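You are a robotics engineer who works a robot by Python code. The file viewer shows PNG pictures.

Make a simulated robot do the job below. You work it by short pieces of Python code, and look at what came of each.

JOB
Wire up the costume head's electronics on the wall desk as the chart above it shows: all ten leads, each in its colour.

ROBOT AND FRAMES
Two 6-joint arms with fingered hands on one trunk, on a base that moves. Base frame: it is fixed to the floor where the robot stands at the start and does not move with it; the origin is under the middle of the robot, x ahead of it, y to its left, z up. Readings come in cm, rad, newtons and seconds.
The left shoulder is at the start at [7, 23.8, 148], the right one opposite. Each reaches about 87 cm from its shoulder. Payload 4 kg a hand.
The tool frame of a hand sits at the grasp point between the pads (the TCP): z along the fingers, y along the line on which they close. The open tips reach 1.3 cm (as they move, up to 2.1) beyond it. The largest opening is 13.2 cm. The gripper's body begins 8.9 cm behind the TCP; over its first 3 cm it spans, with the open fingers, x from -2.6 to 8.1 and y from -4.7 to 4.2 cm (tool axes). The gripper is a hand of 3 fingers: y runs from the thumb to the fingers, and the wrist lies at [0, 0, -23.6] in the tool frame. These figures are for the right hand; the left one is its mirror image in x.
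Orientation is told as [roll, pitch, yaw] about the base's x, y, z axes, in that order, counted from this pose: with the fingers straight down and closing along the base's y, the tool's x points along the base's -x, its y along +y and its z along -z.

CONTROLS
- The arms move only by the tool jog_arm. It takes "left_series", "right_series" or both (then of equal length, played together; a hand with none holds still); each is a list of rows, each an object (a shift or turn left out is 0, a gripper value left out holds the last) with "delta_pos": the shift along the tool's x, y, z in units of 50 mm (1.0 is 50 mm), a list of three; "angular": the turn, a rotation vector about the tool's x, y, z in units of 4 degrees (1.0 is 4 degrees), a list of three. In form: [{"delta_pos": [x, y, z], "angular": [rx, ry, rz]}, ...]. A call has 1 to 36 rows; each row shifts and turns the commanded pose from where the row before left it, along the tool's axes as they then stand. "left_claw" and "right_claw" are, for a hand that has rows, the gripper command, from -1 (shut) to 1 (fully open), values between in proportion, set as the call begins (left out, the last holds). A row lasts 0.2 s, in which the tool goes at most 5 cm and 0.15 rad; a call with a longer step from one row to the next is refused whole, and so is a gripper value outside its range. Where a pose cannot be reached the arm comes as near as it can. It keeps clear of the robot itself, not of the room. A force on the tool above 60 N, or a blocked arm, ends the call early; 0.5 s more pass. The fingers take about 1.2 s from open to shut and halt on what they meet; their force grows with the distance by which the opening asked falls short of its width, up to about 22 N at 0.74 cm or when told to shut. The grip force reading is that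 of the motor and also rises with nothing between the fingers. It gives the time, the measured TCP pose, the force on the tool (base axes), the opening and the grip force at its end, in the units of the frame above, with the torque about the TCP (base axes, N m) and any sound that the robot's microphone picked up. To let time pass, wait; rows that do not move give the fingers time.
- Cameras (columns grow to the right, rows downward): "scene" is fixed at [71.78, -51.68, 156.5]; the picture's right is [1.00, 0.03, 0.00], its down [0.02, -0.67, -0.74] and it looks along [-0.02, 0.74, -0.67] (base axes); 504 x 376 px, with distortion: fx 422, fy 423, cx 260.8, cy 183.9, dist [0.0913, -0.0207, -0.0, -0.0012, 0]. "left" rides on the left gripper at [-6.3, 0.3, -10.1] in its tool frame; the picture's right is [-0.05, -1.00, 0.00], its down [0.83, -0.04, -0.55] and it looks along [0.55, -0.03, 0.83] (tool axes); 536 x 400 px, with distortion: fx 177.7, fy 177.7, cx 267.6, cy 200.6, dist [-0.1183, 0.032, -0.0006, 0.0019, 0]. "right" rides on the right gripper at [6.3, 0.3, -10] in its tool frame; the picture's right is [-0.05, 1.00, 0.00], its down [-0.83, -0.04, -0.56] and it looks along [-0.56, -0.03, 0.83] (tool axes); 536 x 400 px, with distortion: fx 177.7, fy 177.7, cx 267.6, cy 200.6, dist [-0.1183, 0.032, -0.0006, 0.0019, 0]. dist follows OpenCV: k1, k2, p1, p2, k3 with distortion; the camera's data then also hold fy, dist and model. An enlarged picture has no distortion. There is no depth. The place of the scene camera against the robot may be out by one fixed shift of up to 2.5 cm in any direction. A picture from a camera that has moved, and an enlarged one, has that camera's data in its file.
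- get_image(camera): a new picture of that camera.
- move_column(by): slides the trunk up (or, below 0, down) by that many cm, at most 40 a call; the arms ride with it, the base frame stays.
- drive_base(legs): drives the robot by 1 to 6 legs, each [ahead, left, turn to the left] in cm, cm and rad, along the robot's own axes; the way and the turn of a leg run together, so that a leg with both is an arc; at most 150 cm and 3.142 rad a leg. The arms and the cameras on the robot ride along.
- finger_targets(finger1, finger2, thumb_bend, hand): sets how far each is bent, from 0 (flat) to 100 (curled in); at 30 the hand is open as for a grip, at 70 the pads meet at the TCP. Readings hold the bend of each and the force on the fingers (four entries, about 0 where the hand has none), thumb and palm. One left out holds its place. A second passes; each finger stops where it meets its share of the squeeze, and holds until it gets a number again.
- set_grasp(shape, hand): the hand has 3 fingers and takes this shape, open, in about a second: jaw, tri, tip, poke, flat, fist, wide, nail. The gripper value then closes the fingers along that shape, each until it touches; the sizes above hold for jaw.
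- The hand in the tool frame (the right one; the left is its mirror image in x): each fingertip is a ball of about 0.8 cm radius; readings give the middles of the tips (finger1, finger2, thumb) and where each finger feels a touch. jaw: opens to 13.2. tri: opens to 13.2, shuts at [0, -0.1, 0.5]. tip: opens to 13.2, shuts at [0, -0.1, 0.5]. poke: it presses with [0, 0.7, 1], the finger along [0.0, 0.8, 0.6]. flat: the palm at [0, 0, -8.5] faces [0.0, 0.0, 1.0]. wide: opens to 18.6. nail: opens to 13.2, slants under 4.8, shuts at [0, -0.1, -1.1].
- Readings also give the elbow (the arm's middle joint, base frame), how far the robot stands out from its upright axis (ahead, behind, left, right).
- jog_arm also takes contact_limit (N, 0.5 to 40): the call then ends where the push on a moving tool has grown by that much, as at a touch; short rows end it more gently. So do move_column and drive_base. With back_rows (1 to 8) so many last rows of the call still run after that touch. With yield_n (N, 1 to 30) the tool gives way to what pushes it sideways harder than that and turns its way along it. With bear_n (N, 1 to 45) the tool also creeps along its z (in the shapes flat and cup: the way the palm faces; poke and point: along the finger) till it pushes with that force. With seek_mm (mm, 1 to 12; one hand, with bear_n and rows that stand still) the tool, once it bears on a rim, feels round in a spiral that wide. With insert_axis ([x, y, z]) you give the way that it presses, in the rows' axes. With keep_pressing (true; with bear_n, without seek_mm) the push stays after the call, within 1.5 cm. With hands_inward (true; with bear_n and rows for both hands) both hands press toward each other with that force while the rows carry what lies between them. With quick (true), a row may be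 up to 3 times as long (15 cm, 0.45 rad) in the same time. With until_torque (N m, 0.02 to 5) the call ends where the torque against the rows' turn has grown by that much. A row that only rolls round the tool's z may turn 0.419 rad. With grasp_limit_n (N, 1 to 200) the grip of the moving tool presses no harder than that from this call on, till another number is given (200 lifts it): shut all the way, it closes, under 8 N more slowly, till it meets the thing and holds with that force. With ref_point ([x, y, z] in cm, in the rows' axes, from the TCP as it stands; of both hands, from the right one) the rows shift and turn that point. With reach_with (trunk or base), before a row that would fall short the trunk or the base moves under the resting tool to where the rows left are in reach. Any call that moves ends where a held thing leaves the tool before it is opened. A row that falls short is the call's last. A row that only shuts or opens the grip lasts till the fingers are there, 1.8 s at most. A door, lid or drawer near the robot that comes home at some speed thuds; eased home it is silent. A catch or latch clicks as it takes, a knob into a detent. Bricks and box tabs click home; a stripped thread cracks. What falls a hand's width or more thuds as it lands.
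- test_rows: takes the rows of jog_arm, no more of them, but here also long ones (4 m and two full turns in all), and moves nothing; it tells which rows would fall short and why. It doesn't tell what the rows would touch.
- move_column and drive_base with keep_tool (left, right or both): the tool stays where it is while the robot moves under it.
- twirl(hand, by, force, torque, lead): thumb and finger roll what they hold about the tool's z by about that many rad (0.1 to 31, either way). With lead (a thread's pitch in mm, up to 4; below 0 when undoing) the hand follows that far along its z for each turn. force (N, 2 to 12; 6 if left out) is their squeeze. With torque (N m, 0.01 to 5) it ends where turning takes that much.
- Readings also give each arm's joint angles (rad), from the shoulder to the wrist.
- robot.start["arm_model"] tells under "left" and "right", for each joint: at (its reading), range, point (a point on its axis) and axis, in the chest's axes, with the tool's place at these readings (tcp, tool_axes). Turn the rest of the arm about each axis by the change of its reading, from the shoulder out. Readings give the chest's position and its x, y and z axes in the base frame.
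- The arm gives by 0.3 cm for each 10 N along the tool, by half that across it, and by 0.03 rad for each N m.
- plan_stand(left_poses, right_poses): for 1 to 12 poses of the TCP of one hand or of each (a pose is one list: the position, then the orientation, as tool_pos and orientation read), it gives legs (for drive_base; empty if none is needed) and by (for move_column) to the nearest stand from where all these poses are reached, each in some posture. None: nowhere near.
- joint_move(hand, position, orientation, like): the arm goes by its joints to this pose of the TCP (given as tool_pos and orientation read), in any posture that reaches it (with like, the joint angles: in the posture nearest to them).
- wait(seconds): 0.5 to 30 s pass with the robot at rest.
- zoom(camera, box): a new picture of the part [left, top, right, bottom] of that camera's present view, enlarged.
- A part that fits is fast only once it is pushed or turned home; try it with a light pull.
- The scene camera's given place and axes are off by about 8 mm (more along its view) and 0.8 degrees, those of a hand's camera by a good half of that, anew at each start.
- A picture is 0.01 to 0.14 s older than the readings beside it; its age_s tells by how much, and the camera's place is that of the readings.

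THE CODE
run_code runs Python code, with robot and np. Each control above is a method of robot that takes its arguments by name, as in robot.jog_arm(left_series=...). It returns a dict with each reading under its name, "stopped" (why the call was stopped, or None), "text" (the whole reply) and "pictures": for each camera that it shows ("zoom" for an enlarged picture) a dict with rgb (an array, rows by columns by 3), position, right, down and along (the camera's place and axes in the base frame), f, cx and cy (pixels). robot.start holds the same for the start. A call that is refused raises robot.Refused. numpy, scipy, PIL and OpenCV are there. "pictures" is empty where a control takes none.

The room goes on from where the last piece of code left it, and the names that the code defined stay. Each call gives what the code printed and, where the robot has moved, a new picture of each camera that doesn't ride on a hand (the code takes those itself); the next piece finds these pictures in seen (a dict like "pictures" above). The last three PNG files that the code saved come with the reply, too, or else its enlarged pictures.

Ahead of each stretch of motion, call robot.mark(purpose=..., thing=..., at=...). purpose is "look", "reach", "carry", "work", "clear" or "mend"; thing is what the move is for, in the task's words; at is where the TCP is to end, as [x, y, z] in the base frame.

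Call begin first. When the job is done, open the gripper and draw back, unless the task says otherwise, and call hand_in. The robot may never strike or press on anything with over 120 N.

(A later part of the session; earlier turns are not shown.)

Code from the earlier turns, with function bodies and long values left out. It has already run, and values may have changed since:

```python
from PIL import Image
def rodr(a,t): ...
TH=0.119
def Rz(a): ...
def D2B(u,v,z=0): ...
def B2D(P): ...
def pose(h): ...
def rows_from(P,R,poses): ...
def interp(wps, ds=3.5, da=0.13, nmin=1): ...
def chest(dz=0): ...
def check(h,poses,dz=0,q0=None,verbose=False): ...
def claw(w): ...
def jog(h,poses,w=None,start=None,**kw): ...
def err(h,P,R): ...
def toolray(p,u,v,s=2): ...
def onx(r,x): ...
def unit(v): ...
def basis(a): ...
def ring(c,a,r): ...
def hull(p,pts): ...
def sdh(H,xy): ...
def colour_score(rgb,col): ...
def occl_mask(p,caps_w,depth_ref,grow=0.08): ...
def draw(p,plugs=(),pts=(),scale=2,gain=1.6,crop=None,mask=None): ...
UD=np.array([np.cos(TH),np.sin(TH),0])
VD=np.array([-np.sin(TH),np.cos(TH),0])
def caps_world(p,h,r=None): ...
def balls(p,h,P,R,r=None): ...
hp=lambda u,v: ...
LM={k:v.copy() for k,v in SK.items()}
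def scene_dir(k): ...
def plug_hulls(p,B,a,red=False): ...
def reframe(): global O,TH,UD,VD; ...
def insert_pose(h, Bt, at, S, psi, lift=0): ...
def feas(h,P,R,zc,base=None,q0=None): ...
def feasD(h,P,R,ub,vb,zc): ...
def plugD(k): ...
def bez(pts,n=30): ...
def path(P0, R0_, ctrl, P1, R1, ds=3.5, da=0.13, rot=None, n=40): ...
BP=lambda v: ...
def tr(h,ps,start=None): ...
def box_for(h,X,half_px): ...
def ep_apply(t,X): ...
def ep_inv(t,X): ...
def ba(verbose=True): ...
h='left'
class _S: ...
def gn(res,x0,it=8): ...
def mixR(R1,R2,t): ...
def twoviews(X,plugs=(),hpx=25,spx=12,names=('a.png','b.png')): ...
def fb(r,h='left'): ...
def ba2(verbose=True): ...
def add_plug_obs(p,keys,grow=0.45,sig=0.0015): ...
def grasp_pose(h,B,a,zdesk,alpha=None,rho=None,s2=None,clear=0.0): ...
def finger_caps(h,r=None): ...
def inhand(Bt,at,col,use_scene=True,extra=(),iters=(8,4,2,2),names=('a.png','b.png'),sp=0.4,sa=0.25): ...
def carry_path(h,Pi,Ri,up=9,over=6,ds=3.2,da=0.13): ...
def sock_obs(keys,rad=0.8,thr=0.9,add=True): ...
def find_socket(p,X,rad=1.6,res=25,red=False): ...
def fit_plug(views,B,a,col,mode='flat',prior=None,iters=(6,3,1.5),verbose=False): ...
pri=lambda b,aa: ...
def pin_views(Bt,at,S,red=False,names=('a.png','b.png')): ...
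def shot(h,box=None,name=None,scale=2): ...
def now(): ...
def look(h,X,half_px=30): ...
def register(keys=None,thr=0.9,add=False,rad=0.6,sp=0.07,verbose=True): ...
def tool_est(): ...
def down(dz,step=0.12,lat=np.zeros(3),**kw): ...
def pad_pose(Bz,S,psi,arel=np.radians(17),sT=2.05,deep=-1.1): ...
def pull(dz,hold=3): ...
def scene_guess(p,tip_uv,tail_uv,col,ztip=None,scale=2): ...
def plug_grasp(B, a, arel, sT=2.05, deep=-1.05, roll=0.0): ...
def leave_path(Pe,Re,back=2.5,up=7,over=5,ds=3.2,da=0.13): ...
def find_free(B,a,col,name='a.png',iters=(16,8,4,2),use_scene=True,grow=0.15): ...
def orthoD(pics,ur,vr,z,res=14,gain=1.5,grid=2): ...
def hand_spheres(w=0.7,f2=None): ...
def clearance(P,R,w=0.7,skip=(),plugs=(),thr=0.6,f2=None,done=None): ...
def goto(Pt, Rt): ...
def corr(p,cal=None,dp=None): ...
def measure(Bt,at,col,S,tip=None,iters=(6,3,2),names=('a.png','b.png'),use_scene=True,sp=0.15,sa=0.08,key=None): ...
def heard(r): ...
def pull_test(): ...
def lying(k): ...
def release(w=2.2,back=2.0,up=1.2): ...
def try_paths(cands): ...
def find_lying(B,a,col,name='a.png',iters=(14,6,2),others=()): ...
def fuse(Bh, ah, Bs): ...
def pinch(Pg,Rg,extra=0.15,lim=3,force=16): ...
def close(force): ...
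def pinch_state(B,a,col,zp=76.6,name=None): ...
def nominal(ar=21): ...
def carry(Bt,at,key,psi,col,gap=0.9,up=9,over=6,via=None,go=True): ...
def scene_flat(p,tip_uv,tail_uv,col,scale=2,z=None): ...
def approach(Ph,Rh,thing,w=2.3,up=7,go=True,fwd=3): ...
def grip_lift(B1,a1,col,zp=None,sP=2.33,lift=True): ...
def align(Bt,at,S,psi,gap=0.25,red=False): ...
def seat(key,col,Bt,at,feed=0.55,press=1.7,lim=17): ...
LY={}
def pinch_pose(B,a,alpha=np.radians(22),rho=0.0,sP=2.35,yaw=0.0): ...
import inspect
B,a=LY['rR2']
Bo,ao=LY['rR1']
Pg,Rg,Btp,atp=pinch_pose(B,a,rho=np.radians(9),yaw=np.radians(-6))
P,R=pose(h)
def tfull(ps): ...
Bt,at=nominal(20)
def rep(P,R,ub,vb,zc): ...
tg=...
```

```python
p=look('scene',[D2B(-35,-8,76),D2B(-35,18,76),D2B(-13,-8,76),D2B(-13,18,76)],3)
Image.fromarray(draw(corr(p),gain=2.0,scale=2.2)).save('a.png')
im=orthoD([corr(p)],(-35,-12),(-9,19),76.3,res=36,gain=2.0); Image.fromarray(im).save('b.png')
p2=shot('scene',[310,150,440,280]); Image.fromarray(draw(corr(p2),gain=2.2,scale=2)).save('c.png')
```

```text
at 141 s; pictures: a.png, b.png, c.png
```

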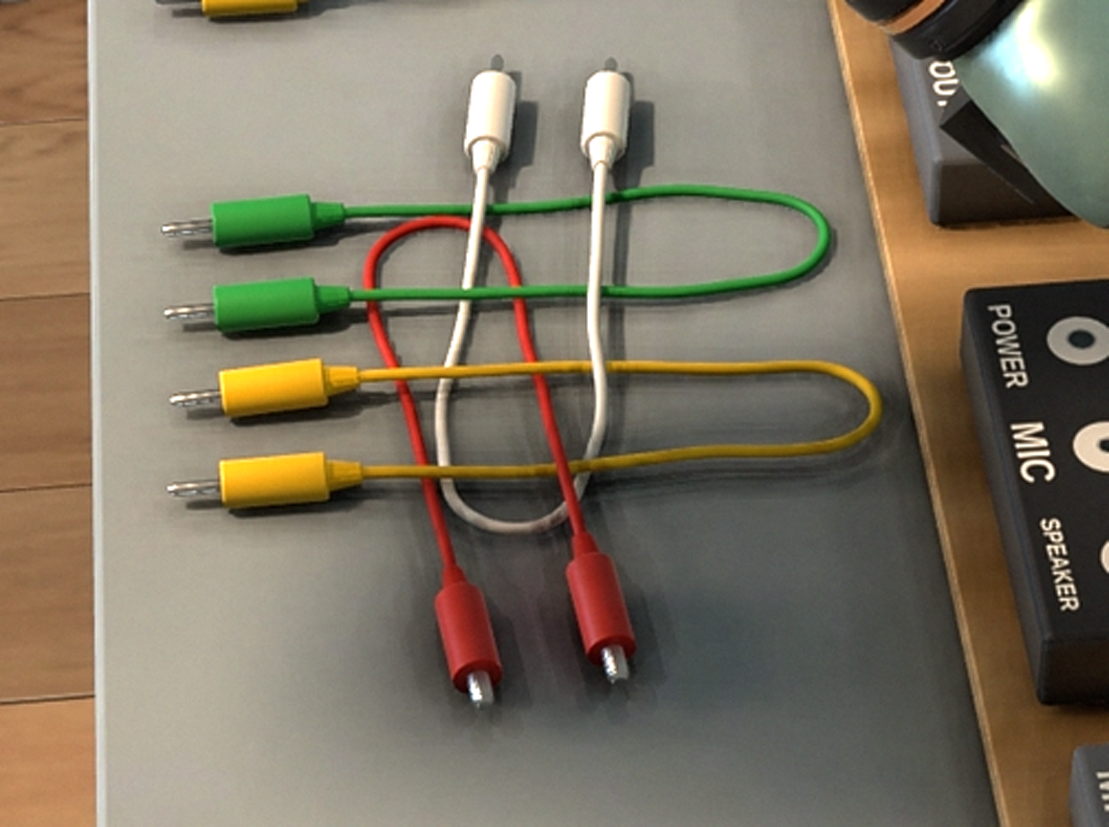

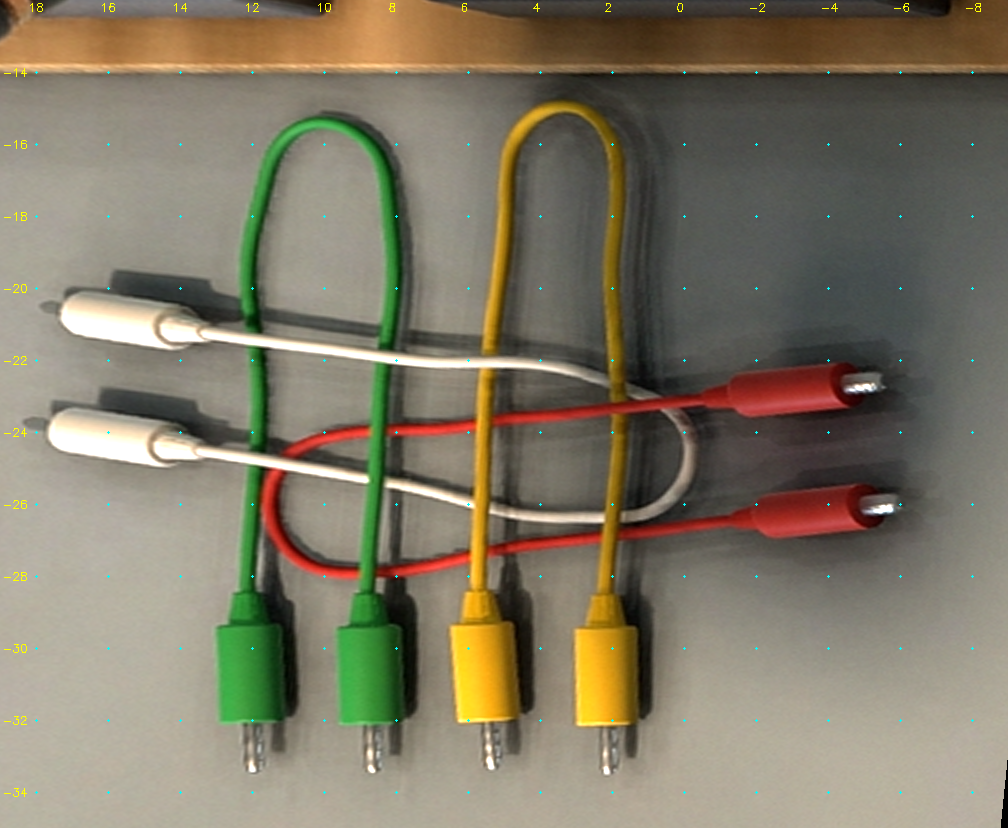

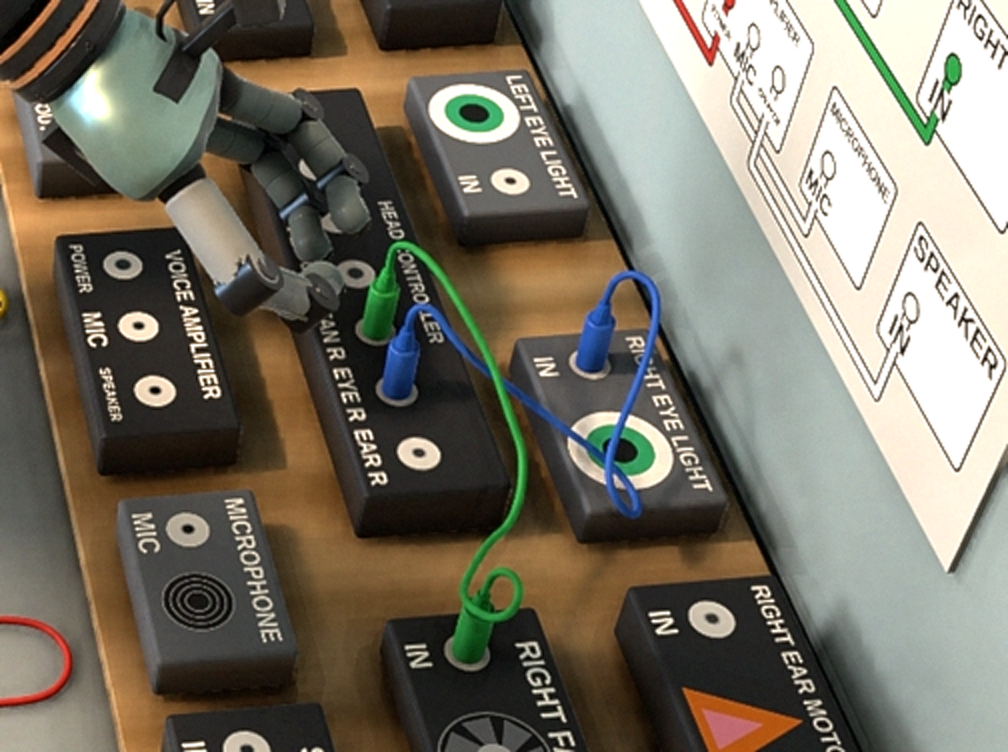

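```python
q=corr(p)
# refit the four lying plugs in the enlarged scene picture
for k,col in (('yC2','yellow'),('yC1','yellow'),('gC2','green'),('gC1','green')):
    B,a=plugD(k); print(k,'survey',B2D(B),Rz(-TH)@a)
sc=2.2
LY['yC2']=scene_flat(p,(168,489),(362,471),'yellow',scale=sc)
LY['yC1']=scene_flat(p,(170,400),(358,375),'yellow',scale=sc)
LY['gC2']=scene_flat(p,(165,314),(352,295),'green',scale=sc)
LY['gC1']=scene_flat(p,(162,230),(346,211),'green',scale=sc)
Image.fromarray(draw(q,[(*LY[k],False) for k in ('yC2','yC1','gC2','gC1')],gain=2,scale=2.2)).save('a.png')
B,a=LY['yC2']; Bo,ao=LY['yC1']
for rho in (6,9,12,15):
  for yaw in (-6,-10):
    Pg,Rg,Btp,atp=pinch_pose(B,a,rho=np.radians(rho),yaw=np.radians(yaw))
    print(rho,yaw,clearance(Pg,Rg,2.3,plugs=[('o',(Bo,ao))]),clearance(Pg,Rg,1.9,plugs=[('o',(Bo,ao))]),feas(h,Pg,Rg,137)[0])
Bt,at=nominal(20)
for zc in (137,143,149):
  for pit in (68,45,20):
    for hd in (-20,0,20):
        Ph=D2B(-26,3,110); Rh=Rz(TH+np.radians(hd))@rodr(np.array([0,1.,0]),np.radians(pit-90))@np.diag([-1,1,-1.])
        s=feas(h,Ph,Rh,zc); print(zc,pit,hd,s[0],'e %.1f m %.2f'%s[1:])
```

```text
yC2 survey [-32.11   1.77  76.61] [1.   0.02 0.  ]
yC1 survey [-32.01   5.    76.61] [1.   0.08 0.  ]
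gC2 survey [-32.08   8.28  76.61] [1.   0.04 0.  ]
gC1 survey [-32.03  11.59  76.61] [1.   0.04 0.  ]
scene [-32.1    1.86  76.6 ] heading 0.4 len 4.99 (5.02) e 0.10
scene [-31.97   5.11  76.6 ] heading 4.4 len 4.97 (5.02) e 0.10
scene [-32.07   8.36  76.6 ] heading 1.6 len 5.02 (5.02) e 0.11
scene [-32.03  11.66  76.6 ] heading 1.9 len 5.05 (5.02) e 0.11
6 -6 {'desk': 0.37, 'po': 0.1} {'desk': 0.35, 'po': 0.12} [-0.07  0.35  0.    1.46  0.21 -1.76  1.46]
6 -10 {'desk': 0.37, 'po': 0.15} {'desk': 0.35, 'po': 0.16} [-0.08  0.34  0.    1.47  0.17 -1.75  1.4 ]
9 -6 {'desk': 0.43, 'po': 0.26} {'desk': 0.42, 'po': 0.31} [-0.08  0.32  0.    1.47  0.13 -1.76  1.48]
9 -10 {'desk': 0.43, 'po': 0.32} {'desk': 0.42, 'po': 0.34} [-0.09  0.31  0.    1.48  0.1  -1.75  1.42]
12 -6 {'desk': 0.25, 'po': 0.4} {'desk': 0.3, 'po': 0.43} [-0.08  0.29  0.    1.48  0.05 -1.76  1.49]
12 -10 {'desk': 0.25, 'po': 0.48} {'desk': 0.3, 'po': 0.53} [-0.1   0.28  0.    1.49  0.02 -1.75  1.43]
15 -6 {'desk': 0.03, 'po': 0.53} {'desk': 0.08, 'po': 0.56} [-0.08  0.26  0.    1.48 -0.02 -1.76  1.51]
15 -10 {'desk': 0.03} {'desk': 0.08} [-0.1   0.25  0.    1.5  -0.06 -1.74  1.45]
137 68 -20 [-0.16  1.57  0.    2.32  1.32 -1.4   2.03] e 7.8 m 0.19
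137 68 0 [-0.2   1.57  0.    2.45  1.12 -1.46  2.54] e 6.6 m 0.06
137 68 20 [-0.24  1.57  0.    2.51  1.01 -1.53  2.95] e 4.8 m 0.00
137 45 -20 [-0.39  1.57  0.    2.51  0.72 -1.22  2.48] e 12.7 m 0.00
137 45 0 [-0.52  1.57  0.    2.51  0.47 -1.27  2.9 ] e 10.3 m 0.00
137 45 20 [-0.44  1.4   0.    2.51  0.45 -1.48  3.  ] e 7.9 m 0.00
137 20 -20 [-1.06  1.    0.    2.51 -0.94 -0.89  3.  ] e 12.6 m 0.00
137 20 0 [-1.01  0.82  0.    2.51 -0.95 -0.94  3.  ] e 8.4 m 0.00
137 20 20 [-0.95  0.64  0.    2.51 -0.97 -0.99  3.  ] e 4.6 m 0.00
143 68 -20 [-0.41  1.57  0.    2.29  1.13 -1.17  2.07] e 6.9 m 0.22
143 68 0 [-0.47  1.57  0.    2.41  0.88 -1.25  2.61] e 5.6 m 0.10
143 68 20 [-0.49  1.56  0.    2.46  0.78 -1.34  3.  ] e 3.9 m 0.00
143 45 -20 [-1.02  1.48  0.    2.48 -0.33 -1.03  3.  ] e 10.4 m 0.00
143 45 0 [-0.93  1.3   0.    2.51 -0.25 -1.16  3.  ] e 7.1 m 0.00
143 45 20 [-0.81  1.11  0.    2.51 -0.18 -1.29  3.  ] e 4.4 m 0.00
143 20 -20 [-1.15  1.26  0.    1.9   1.09  0.86  1.38] e 6.4 m 0.00
143 20 0 [-1.02  0.82  0.    2.44 -0.89 -0.85  3.  ] e 7.0 m 0.00
143 20 20 [-0.97  0.64  0.    2.46 -0.88 -0.95  3.  ] e 2.9 m 0.00
149 68 -20 [-0.65  1.57  0.    2.22  0.94 -0.89  2.12] e 5.1 m 0.30
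149 68 0 [-0.71  1.57  0.    2.32  0.67 -1.    2.68] e 3.9 m 0.19
149 68 20 [-0.68  1.5   0.    2.36  0.59 -1.15  3.  ] e 2.2 m 0.00
149 45 -20 [-1.15  1.48  0.    2.16  2.29  0.61  0.38] e 6.9 m 0.00
149 45 0 [-0.98  1.23  0.    2.37 -0.31 -0.92  3.  ] e 4.8 m 0.00
149 45 20 [-0.89  1.04  0.    2.43 -0.24 -1.12  3.  ] e 2.0 m 0.00
149 20 -20 [-0.96  0.95  0.    2.2  -0.83 -0.47  3.  ] e 9.3 m 0.00
149 20 0 [-1.15  1.09  0.    2.11  1.69  0.74  0.78] e 1.1 m 0.00
149 20 20 [-1.01  0.69  0.    2.24  2.03  0.75  0.24] e 0.0 m 0.14
at 141 s; pictures: a.png
```

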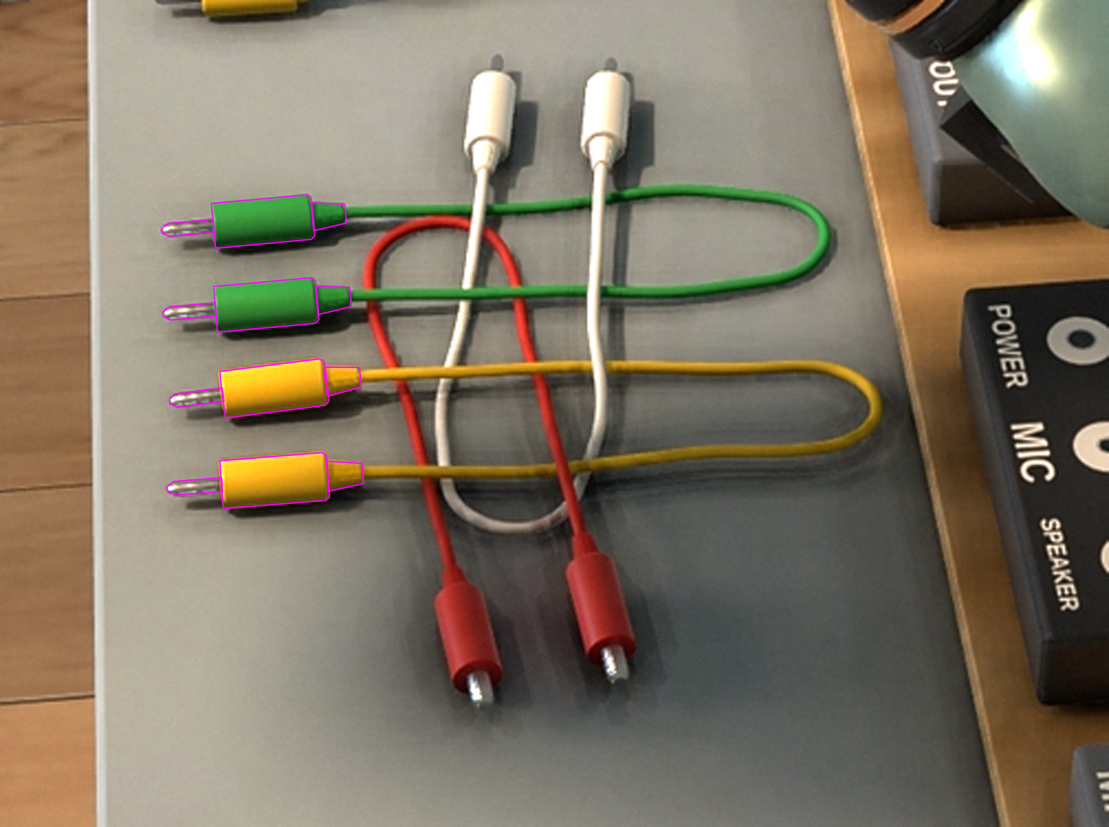

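```python
def RH(hd,pit): return Rz(TH+np.radians(hd))@rodr(np.array([0,1.,0]),np.radians(pit-90))@np.diag([-1,1,-1.])
print(RH(0,68).round(2),Rg.round(2))
for zc in (137,149):
  for (u,v) in ((-26,-4),(-22,3),(-18,0)):
    for hd in (0,25):
        row=[]
        for pit in (85,68,45,20):
            zm=None
            for z in (86,92,98,104,110):
                s=feas(h,D2B(u,v,z),RH(hd,pit),zc)
                if s[1]<0.1 and s[0][1]>-0.12: zm=(zm or [])+[z]
            row.append((pit,(zm[0],zm[-1]) if zm else None))
        print(zc,(u,v),hd,row)
```

```text
[[-0.92 -0.12  0.37]
 [-0.11  0.99  0.05]
 [-0.37  0.   -0.93]] [[-0.93  0.05 -0.36]
 [-0.05  0.96  0.26]
 [ 0.36  0.26 -0.9 ]]
137 (-26, -4) 0 [(85, (86, 104)), (68, (86, 92)), (45, (86, 92)), (20, (86, 98))]
137 (-26, -4) 25 [(85, (86, 110)), (68, (86, 98)), (45, (86, 98)), (20, (86, 104))]
137 (-22, 3) 0 [(85, (86, 98)), (68, (86, 92)), (45, (86, 86)), (20, (86, 98))]
137 (-22, 3) 25 [(85, (86, 104)), (68, (86, 98)), (45, (86, 98)), (20, (86, 104))]
137 (-18, 0) 0 [(85, (86, 110)), (68, (86, 98)), (45, (86, 92)), (20, (86, 98))]
137 (-18, 0) 25 [(85, (86, 104)), (68, (86, 110)), (45, (86, 104)), (20, (86, 104))]
149 (-26, -4) 0 [(85, (86, 110)), (68, (86, 104)), (45, (86, 104)), (20, (86, 110))]
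149 (-26, -4) 25 [(85, (86, 110)), (68, (86, 110)), (45, (86, 110)), (20, (86, 110))]
149 (-22, 3) 0 [(85, (86, 110)), (68, (86, 104)), (45, (86, 98)), (20, (86, 110))]
149 (-22, 3) 25 [(85, (86, 110)), (68, (86, 110)), (45, (86, 110)), (20, (86, 110))]
149 (-18, 0) 0 [(85, (86, 110)), (68, (86, 110)), (45, (86, 104)), (20, (86, 110))]
149 (-18, 0) 25 [(85, (86, 110)), (68, (86, 110)), (45, (86, 110)), (20, (86, 110))]
at 141 s; pictures: none, as the robot has not moved
```

```python
B,a=LY['yC2']; Bo,ao=LY['yC1']
Pg,Rg,Btp,atp=pinch_pose(B,a,rho=np.radians(9.5),yaw=np.radians(-7))
r=approach(Pg+[0,0,2.8],Rg,'yellow lead, right plug')
if r is not None:
    (B1,a1),(Bo1,ao1)=find_lying(B,a,'yellow',others=[('yellow',(Bo,ao))],iters=(10,5,2))
```

```text
rows 11 maxstep 0.33 clear []
t 144.1 stop None P [60.15, 24.25, 79.65] F [-0.2, 0.8, 0.1] w 2.39 gf 0.1 bend [69.0, 68.0, 52.0] ff [0.1, 0.1, 0.0, 0.1, 0.0, 0.1] tips [[-1.16, 1.9, -1.15], [1.19, 2.05, -1.08], [0.0, -2.14, -1.19]] touch None
yellow [-32.     1.83  76.6 ] moved [ 0.1  -0.03] heading 0.4 e 0.14
yellow [-31.97   5.12  76.6 ] moved [0. 0.] heading 2.3 e 0.16
at 144 s; pictures: scene, a.png
```

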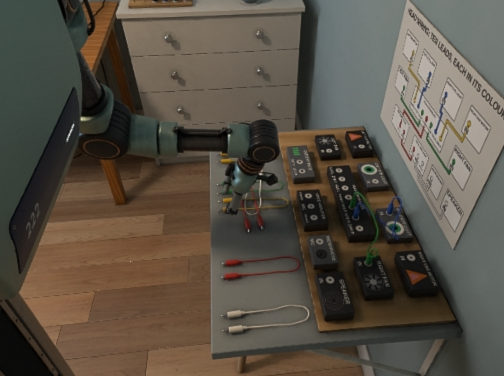

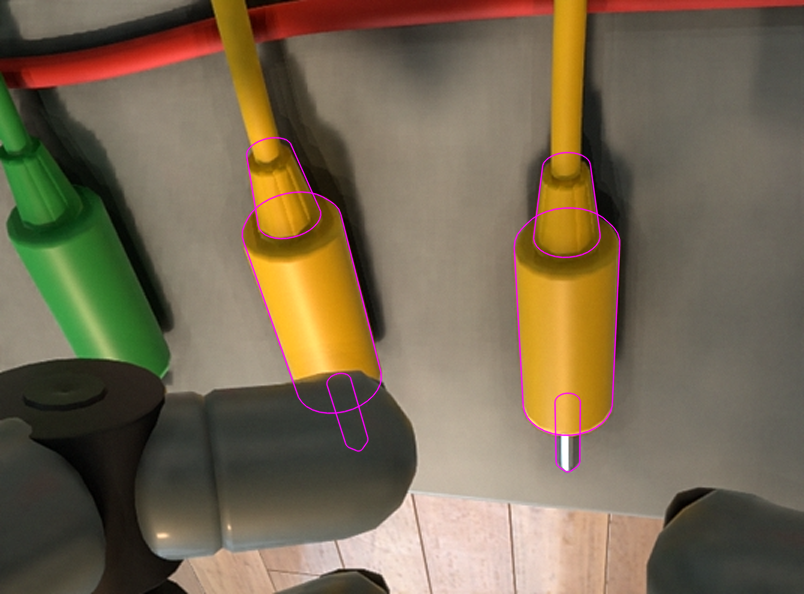

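```python
Bm=(B1+B)/2
Pg,Rg,Btp,atp=pinch_pose(Bm,a1,rho=np.radians(9.5),yaw=np.radians(-7))
r=pinch(Pg,Rg,extra=0.5,lim=2.5)
_=pinch_state(Bm,a1,'yellow',name='a.png')
```

```text
t 147.8 stop stopped in row 14 (left hand): the force on the tool changed by as much as was asked; the commanded pose now lies on the row's line, as far along as the tool got P [60.24, 24.25, 76.27] F [1.0, 0.4, 0.9] w 2.32 gf 0.1 bend [69.0, 68.0, 53.0] ff [0.1, 0.0, 0.0, 0.1, 1.3, 0.0] tips [[-1.16, 1.9, -1.15], [1.19, 2.05, -1.08], [-0.03, -1.98, -1.16]] touch [None, None, [-0.5, -2.26, -0.36]]
  >> ["stopped in row 14 (left hand): the force on the tool changed by as much as was asked; the commanded pose now lies on the row's line, as far along as the tool got"]
pose err [-0.14 -0.03 -0.22]
yellow [-32.08   1.75  76.6 ] moved [-0.04 -0.09] heading 0.2 e 0.22
pinch at s 2.37 lat 0.06 dz -0.33
at 148 s; pictures: scene, a.png
```

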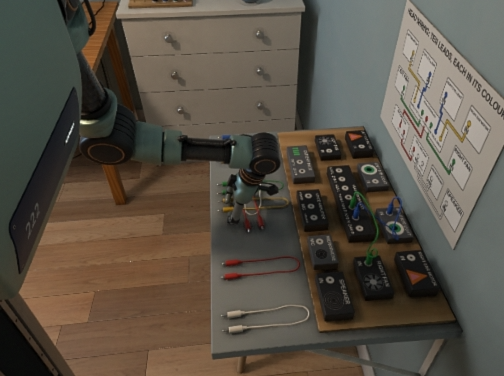

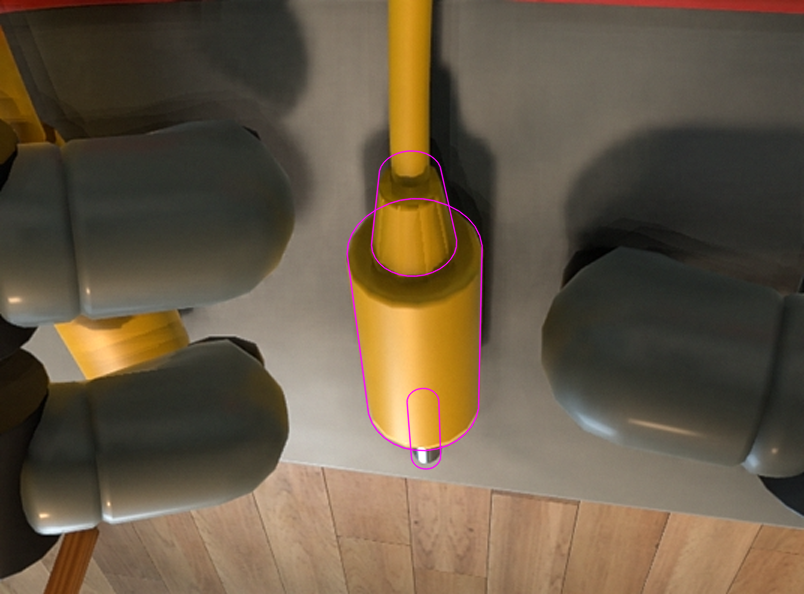

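```python
r=grip_lift(Bm,a1,'yellow')
Bt,at=nominal(20)
Bt,at=inhand(Bt,at,'yellow')[:2] if False else (Bt,at)
P,R=tool_est(); Bf,af=find_free(P+R@Bt,R@at,'yellow',iters=(10,5,3,2)); P,R=tool_est(); print(R.T@(Bf-P),R.T@af)
```

```text
yellow [-32.08   1.75  76.6 ] moved [-0.04 -0.09] heading 0.2 e 0.22
pinch at s 2.37 lat 0.06 dz -0.33
t 149.3 stop None P [60.13, 24.21, 76.22] F [0.06, 0.09, 0.76] w 0.52 gf 13.3 bend [74.0, 74.0, 89.0] ff [6.0, 5.4, 0.0, 0.1, 10.5, 0.0] tips [[-1.27, 1.0, -1.14], [1.27, 1.01, -1.11], [0.02, -1.32, -1.21]] touch [[-0.88, 0.4, -0.47], [0.64, 0.45, -0.36], [0.44, -0.71, -0.39]]
t 150.7 stop None P [60.21, 24.28, 78.75] F [-0.1, -0.4, -0.2] w 0.47 gf 13.5 bend [74.0, 74.0, 89.0] ff [5.5, 6.1, 0.0, 0.1, 10.9, 0.0] tips [[-1.2, 0.87, -1.1], [1.27, 1.01, -1.11], [0.02, -1.32, -1.21]] touch [[-0.67, 0.42, -0.54], [0.7, 0.4, -0.26], [0.27, -0.62, -0.43]]
plug [-31.91   1.89  79.12] heading -8.5 tilt 14.9 tip z 78.76 e 0.39
[ 1.56 -0.24  0.18] [-0.8   0.01 -0.6 ]
at 152 s; pictures: scene, a.png
```

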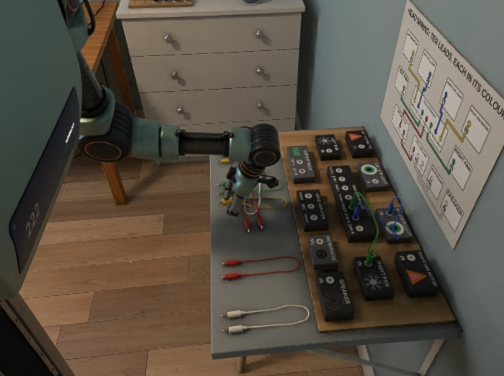

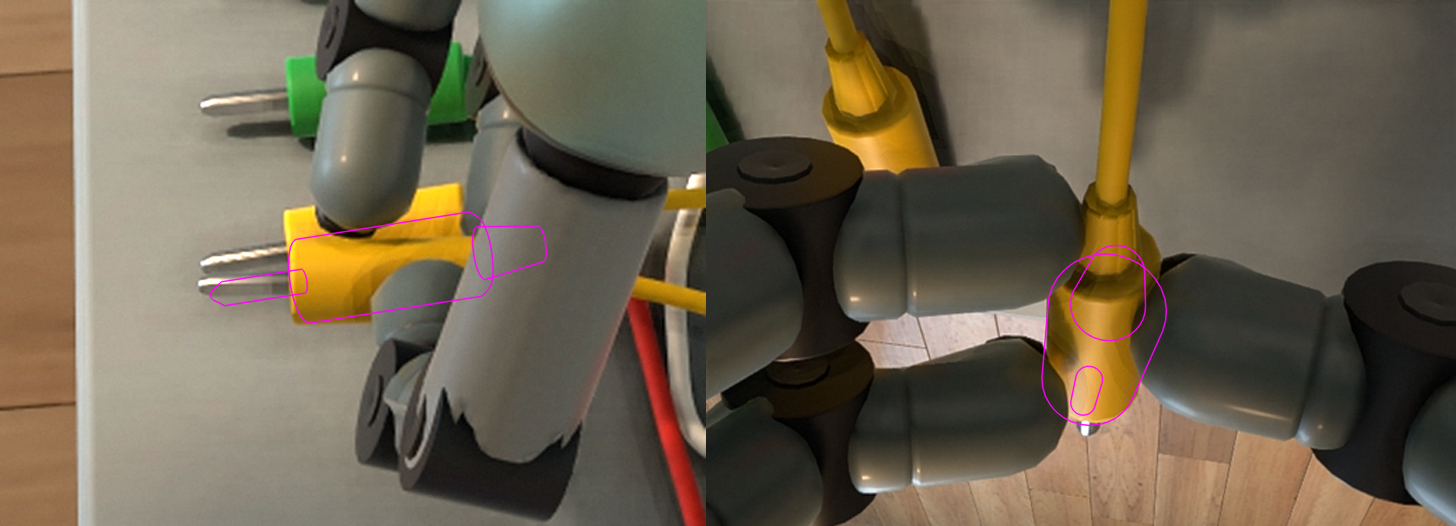

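```python
def weave(name='a.png',ur=(-35,-8),vr=(-14,20),ztop=92):
    pw=look('scene',[D2B(ur[0],vr[0],76),D2B(ur[0],vr[1],76),D2B(ur[1],vr[0],76),D2B(ur[1],vr[1],76),D2B(-25,0,ztop)],3)
    Image.fromarray(draw(corr(pw),gain=2.0,scale=2)).save(name); return pw
P,R=pose(h); print(B2D(P))
R1=mixR(R,RH(0,100),0.6); P1=D2B(-30,-6,88)
ps=path(P,R,[D2B(-31,0,82)],P1,R1,ds=1.6); print(len(ps),tr(h,ps))
robot.mark(purpose='carry',thing='yellow lead, drawn out from under the crossing leads',at=P1.tolist())
r=jog(h,ps); fb(r); pw=weave()
```

```text
[-30.37   2.01  78.75]
8 left hand would fall short: row 8 (row 8: joint 5 at its end (1 is at the shoulder); short by 1.8 cm and 0.017 rad; the last pose is in reach with the trunk moved by 5.0 cm; with reach_with the robot looks for a place from which the rows are in reach)
t 153.5 stop None P [61.14, 17.55, 86.71] F [-0.4, 1.6, 0.0] w 0.46 gf 13.9 bend [74.0, 74.0, 89.0] ff [5.5, 6.1, 0.0, 0.1, 10.9, 0.0] tips [[-1.2, 0.87, -1.1], [1.27, 1.01, -1.11], [0.02, -1.32, -1.21]] touch [[-0.72, 0.41, -0.45], [0.71, 0.4, -0.31], [0.3, -0.68, -0.32]]
  >> ['left hand out of reach, approached as far as the arm can: row 8 (row 8: joint 5 at its end (1 is at the shoulder); short by 1.9 cm and 0.017 rad)']
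at 154 s; pictures: scene, a.png
```

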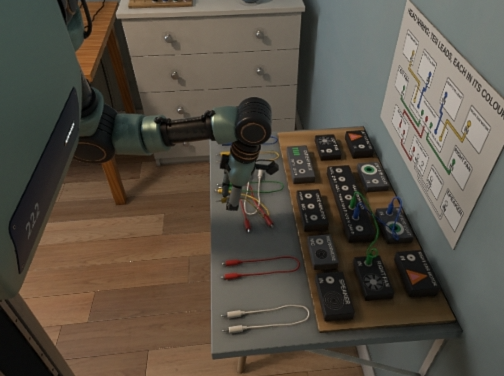

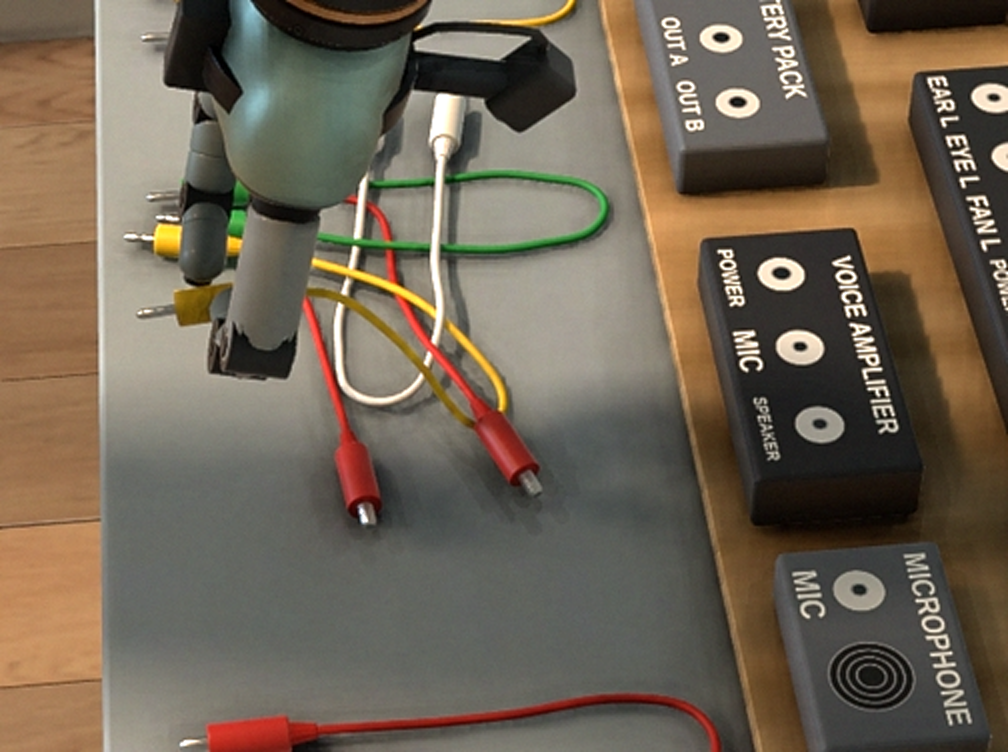

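```python
pl=shot('left'); Image.fromarray(draw(corr(pl),gain=1.5,scale=2)).save('a.png')
pz=shot('scene',[215,175,295,245]); Image.fromarray(draw(corr(pz),gain=2.0,scale=2)).save('b.png')
print(B2D(pose(h)[0]))
```

```text
[-30.26  -4.78  86.71]
at 154 s; pictures: a.png, b.png
```

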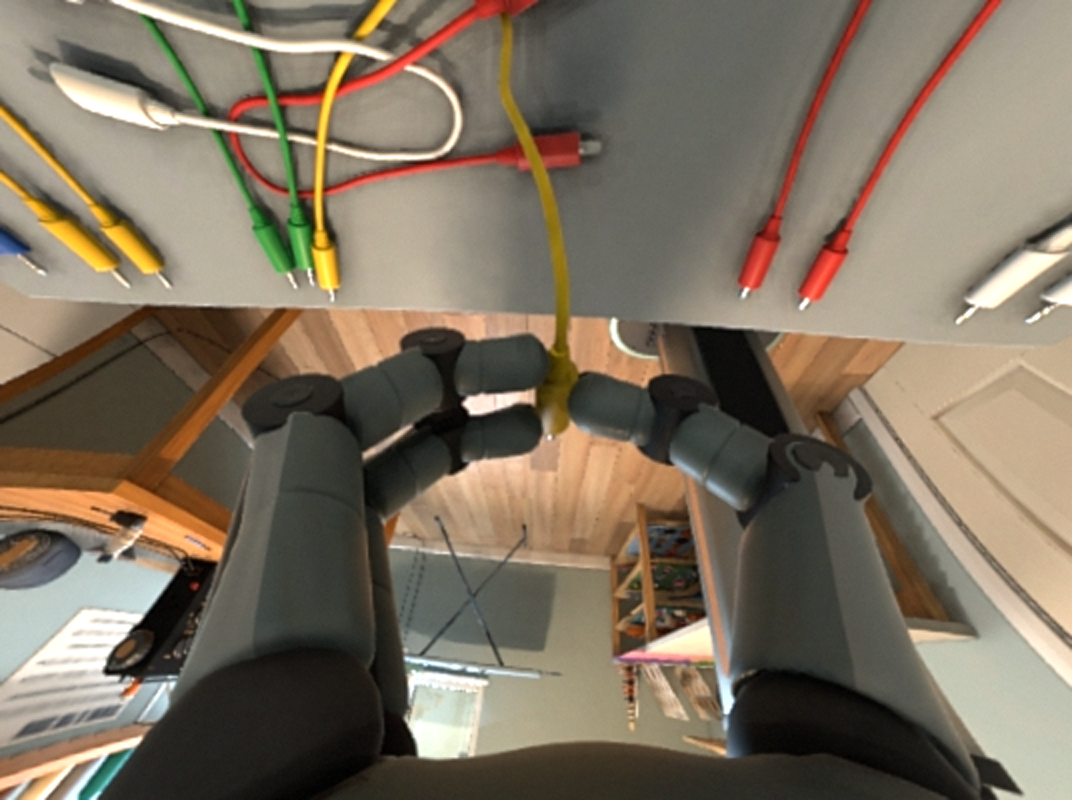

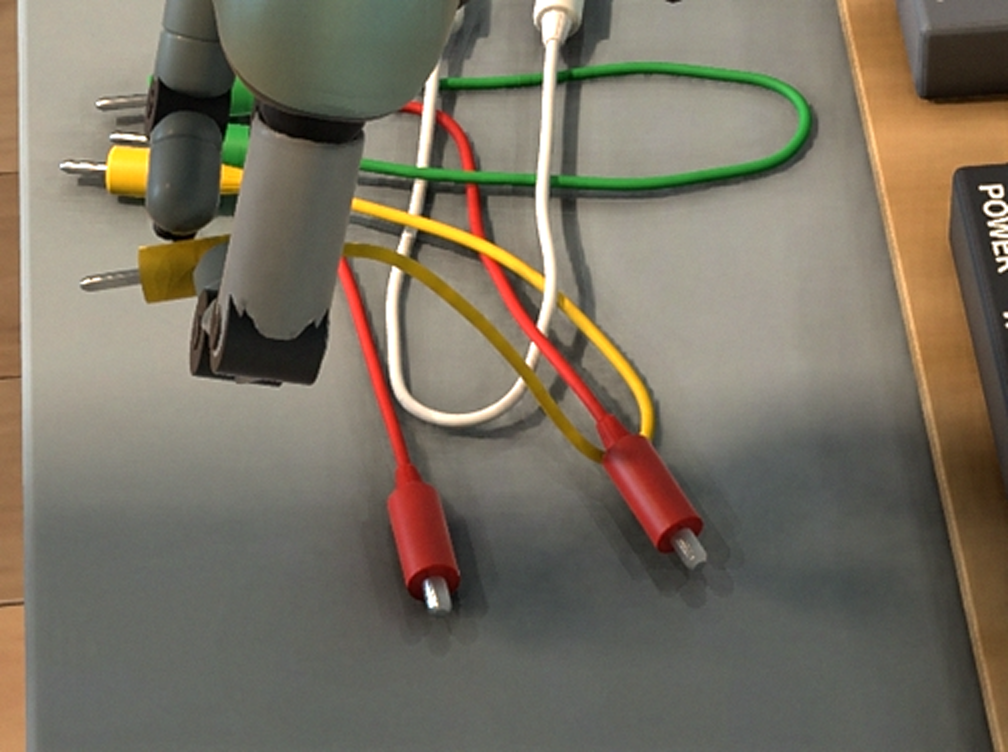

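```python
P,R=pose(h)
for P1,R1 in ((D2B(-27,-11,96),RH(8,88)),(D2B(-26,-11,95),RH(10,80))):
    ps=path(P,R,[(P+P1)/2-[0,0,1]],P1,R1,ds=1.8,rot=[(0.5,mixR(R,R1,0.7))]); t=tr(h,ps); print(len(ps),t)
    if 'short' not in t:
        robot.mark(purpose='carry',thing='yellow lead, drawn out from under the crossing leads',at=P1.tolist())
        r=jog(h,ps); fb(r); break
pw=weave(); pl=shot('left'); Image.fromarray(draw(corr(pl),gain=1.5,scale=2)).save('b.png')
```

```text
7 left hand would fall short: row 7 (row 7: joint 5 at its end (1 is at the shoulder); short by 1.8 cm and 0.017 rad; the last pose is in reach with the trunk moved by 5.0 cm; with reach_with the robot looks for a place from which the rows are in reach)
7 every row is in reach
t 156.8 stop None P [66.13, 11.81, 94.81] F [-0.4, -0.1, -0.4] w 0.41 gf 13.7 bend [74.0, 74.0, 58.0] ff [5.5, 5.6, 0.0, 0.1, 10.5, 0.1] tips [[-1.2, 0.87, -1.1], [1.27, 1.01, -1.11], [0.0, -1.37, -1.17]] touch [[-0.73, 0.42, -0.39], [0.68, 0.34, -0.3], [0.17, -0.68, -0.41]]
at 158 s; pictures: scene, a.png, b.png
```

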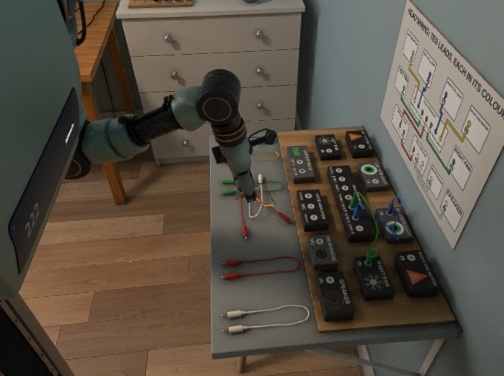

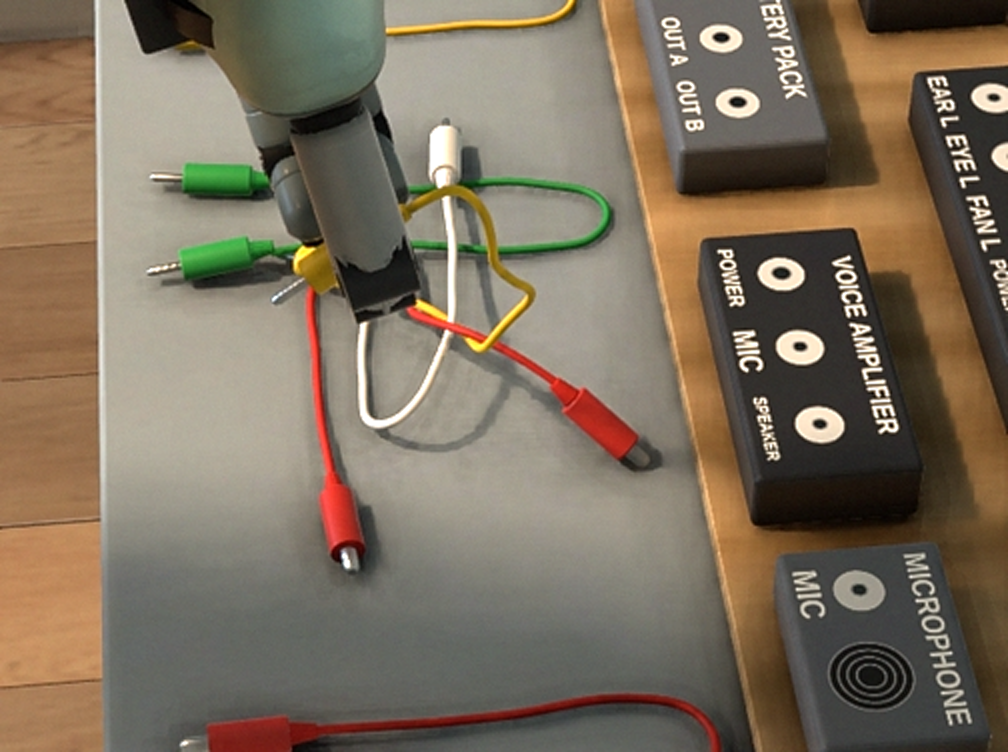

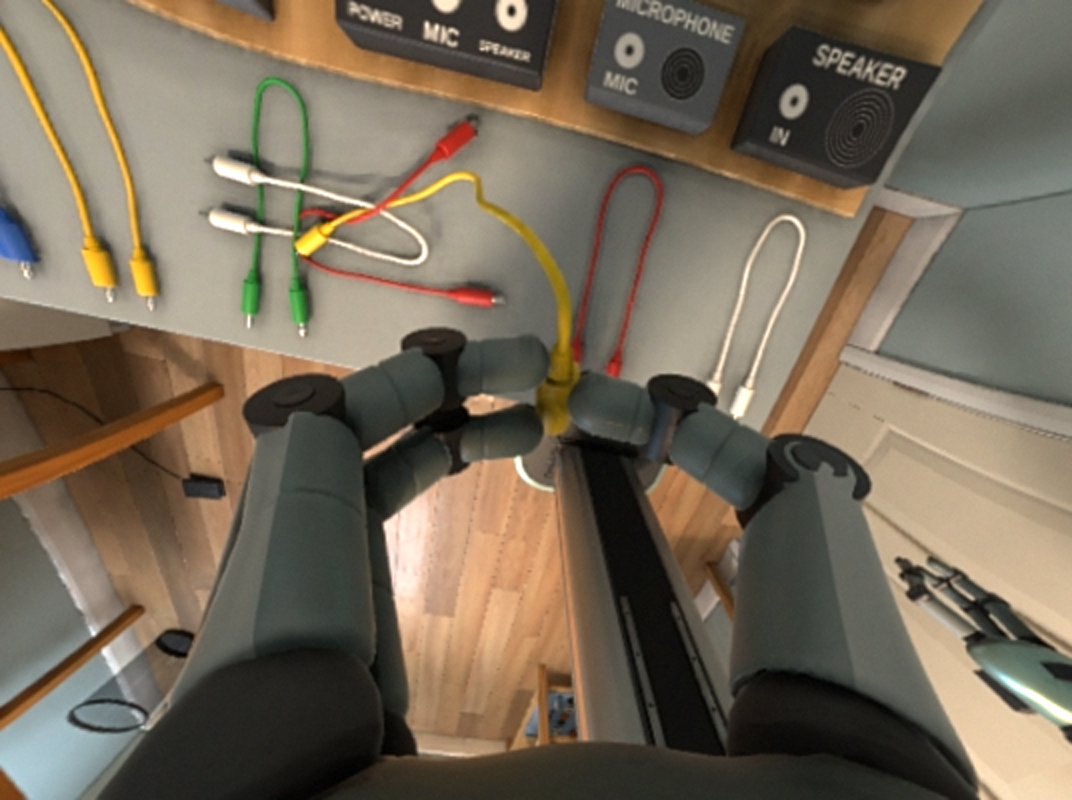

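```python
pl=shot('left',[90,45,270,180]); Image.fromarray(draw(corr(pl),gain=1.4,scale=2)).save('a.png')
pz=shot('scene',[225,170,305,240]); Image.fromarray(draw(corr(pz),gain=2.0,scale=2)).save('b.png')
```

```text
at 158 s; pictures: a.png, b.png
```

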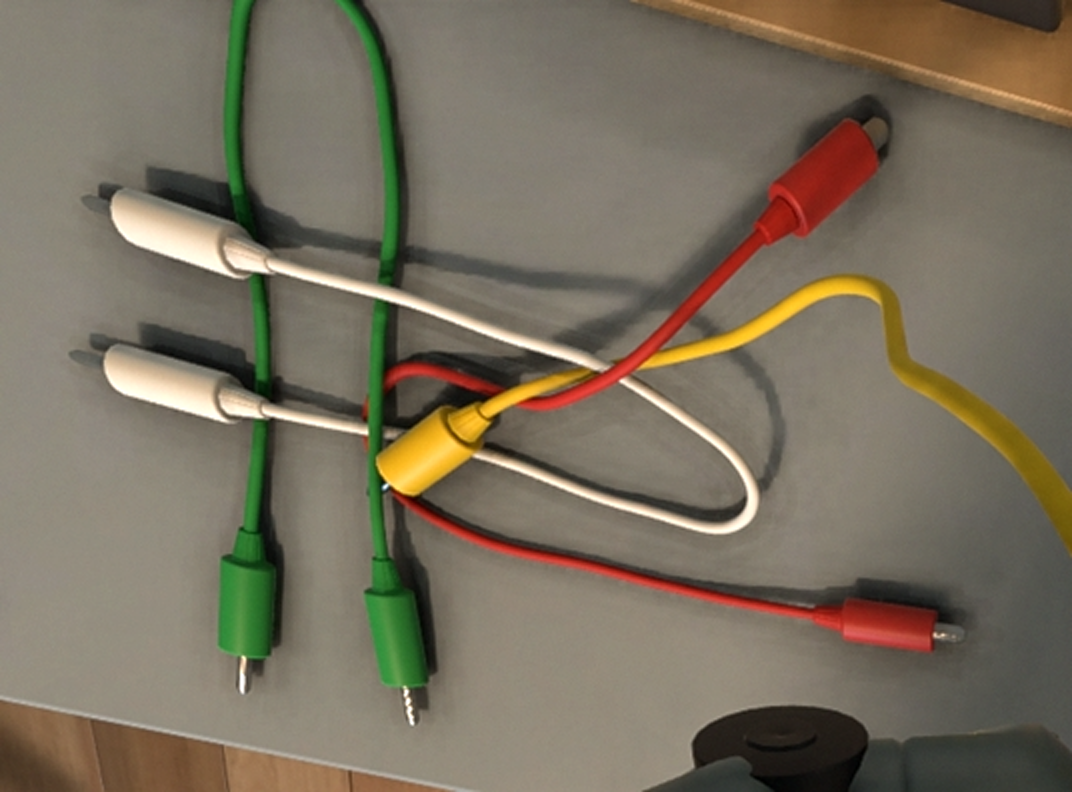

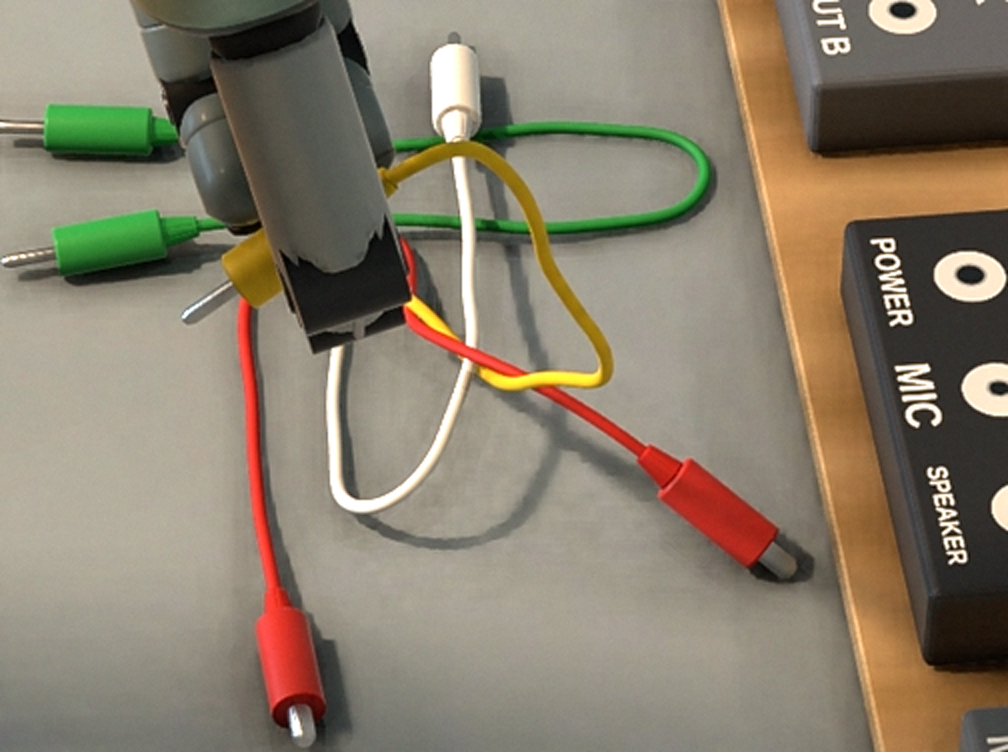

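```python
def mv(cands,thing,purpose='carry',ds=1.8,**kw):
    P,R=pose(h)
    for c in cands:
        ctrl=c[2] if len(c)>2 else []
        ps=path(P,R,ctrl,c[0],c[1],ds=ds); t=tr(h,ps); print(len(ps),t[:160])
        if 'short' not in t:
            robot.mark(purpose=purpose,thing=thing,at=c[0].tolist()); r=jog(h,ps,**kw); fb(r); return r
r=mv([(D2B(-22,-4,105),RH(22,82)),(D2B(-21,-5,104),RH(25,75)),(D2B(-20,-6,104),RH(25,85))],'yellow lead, drawn out from under the crossing leads')
def both(n1='a.png',n2='b.png',X=None):
    X=X or [D2B(-32,-9,76),D2B(-32,17,76),D2B(-13,-9,76),D2B(-13,17,76)]
    pl=look('left',X,3); Image.fromarray(draw(corr(pl),gain=1.4,scale=2)).save(n1)
    pz=look('scene',X+[D2B(-22,0,88)],3); Image.fromarray(draw(corr(pz),gain=2.0,scale=2)).save(n2); return pl,pz
pl,pz=both()
```

```text
8 every row is in reach
t 159.9 stop None P [69.17, 19.53, 105.04] F [-0.5, 0.4, -0.2] w 0.41 gf 14.2 bend [74.0, 74.0, 58.0] ff [5.2, 5.8, 0.0, 0.1, 10.5, 0.0] tips [[-1.2, 0.87, -1.1], [1.2, 0.89, -1.1], [0.0, -1.37, -1.17]] touch [[-0.71, 0.46, -0.4], [0.72, 0.34, -0.43], [0.18, -0.77, -0.34]]
at 162 s; pictures: scene, a.png, b.png
```

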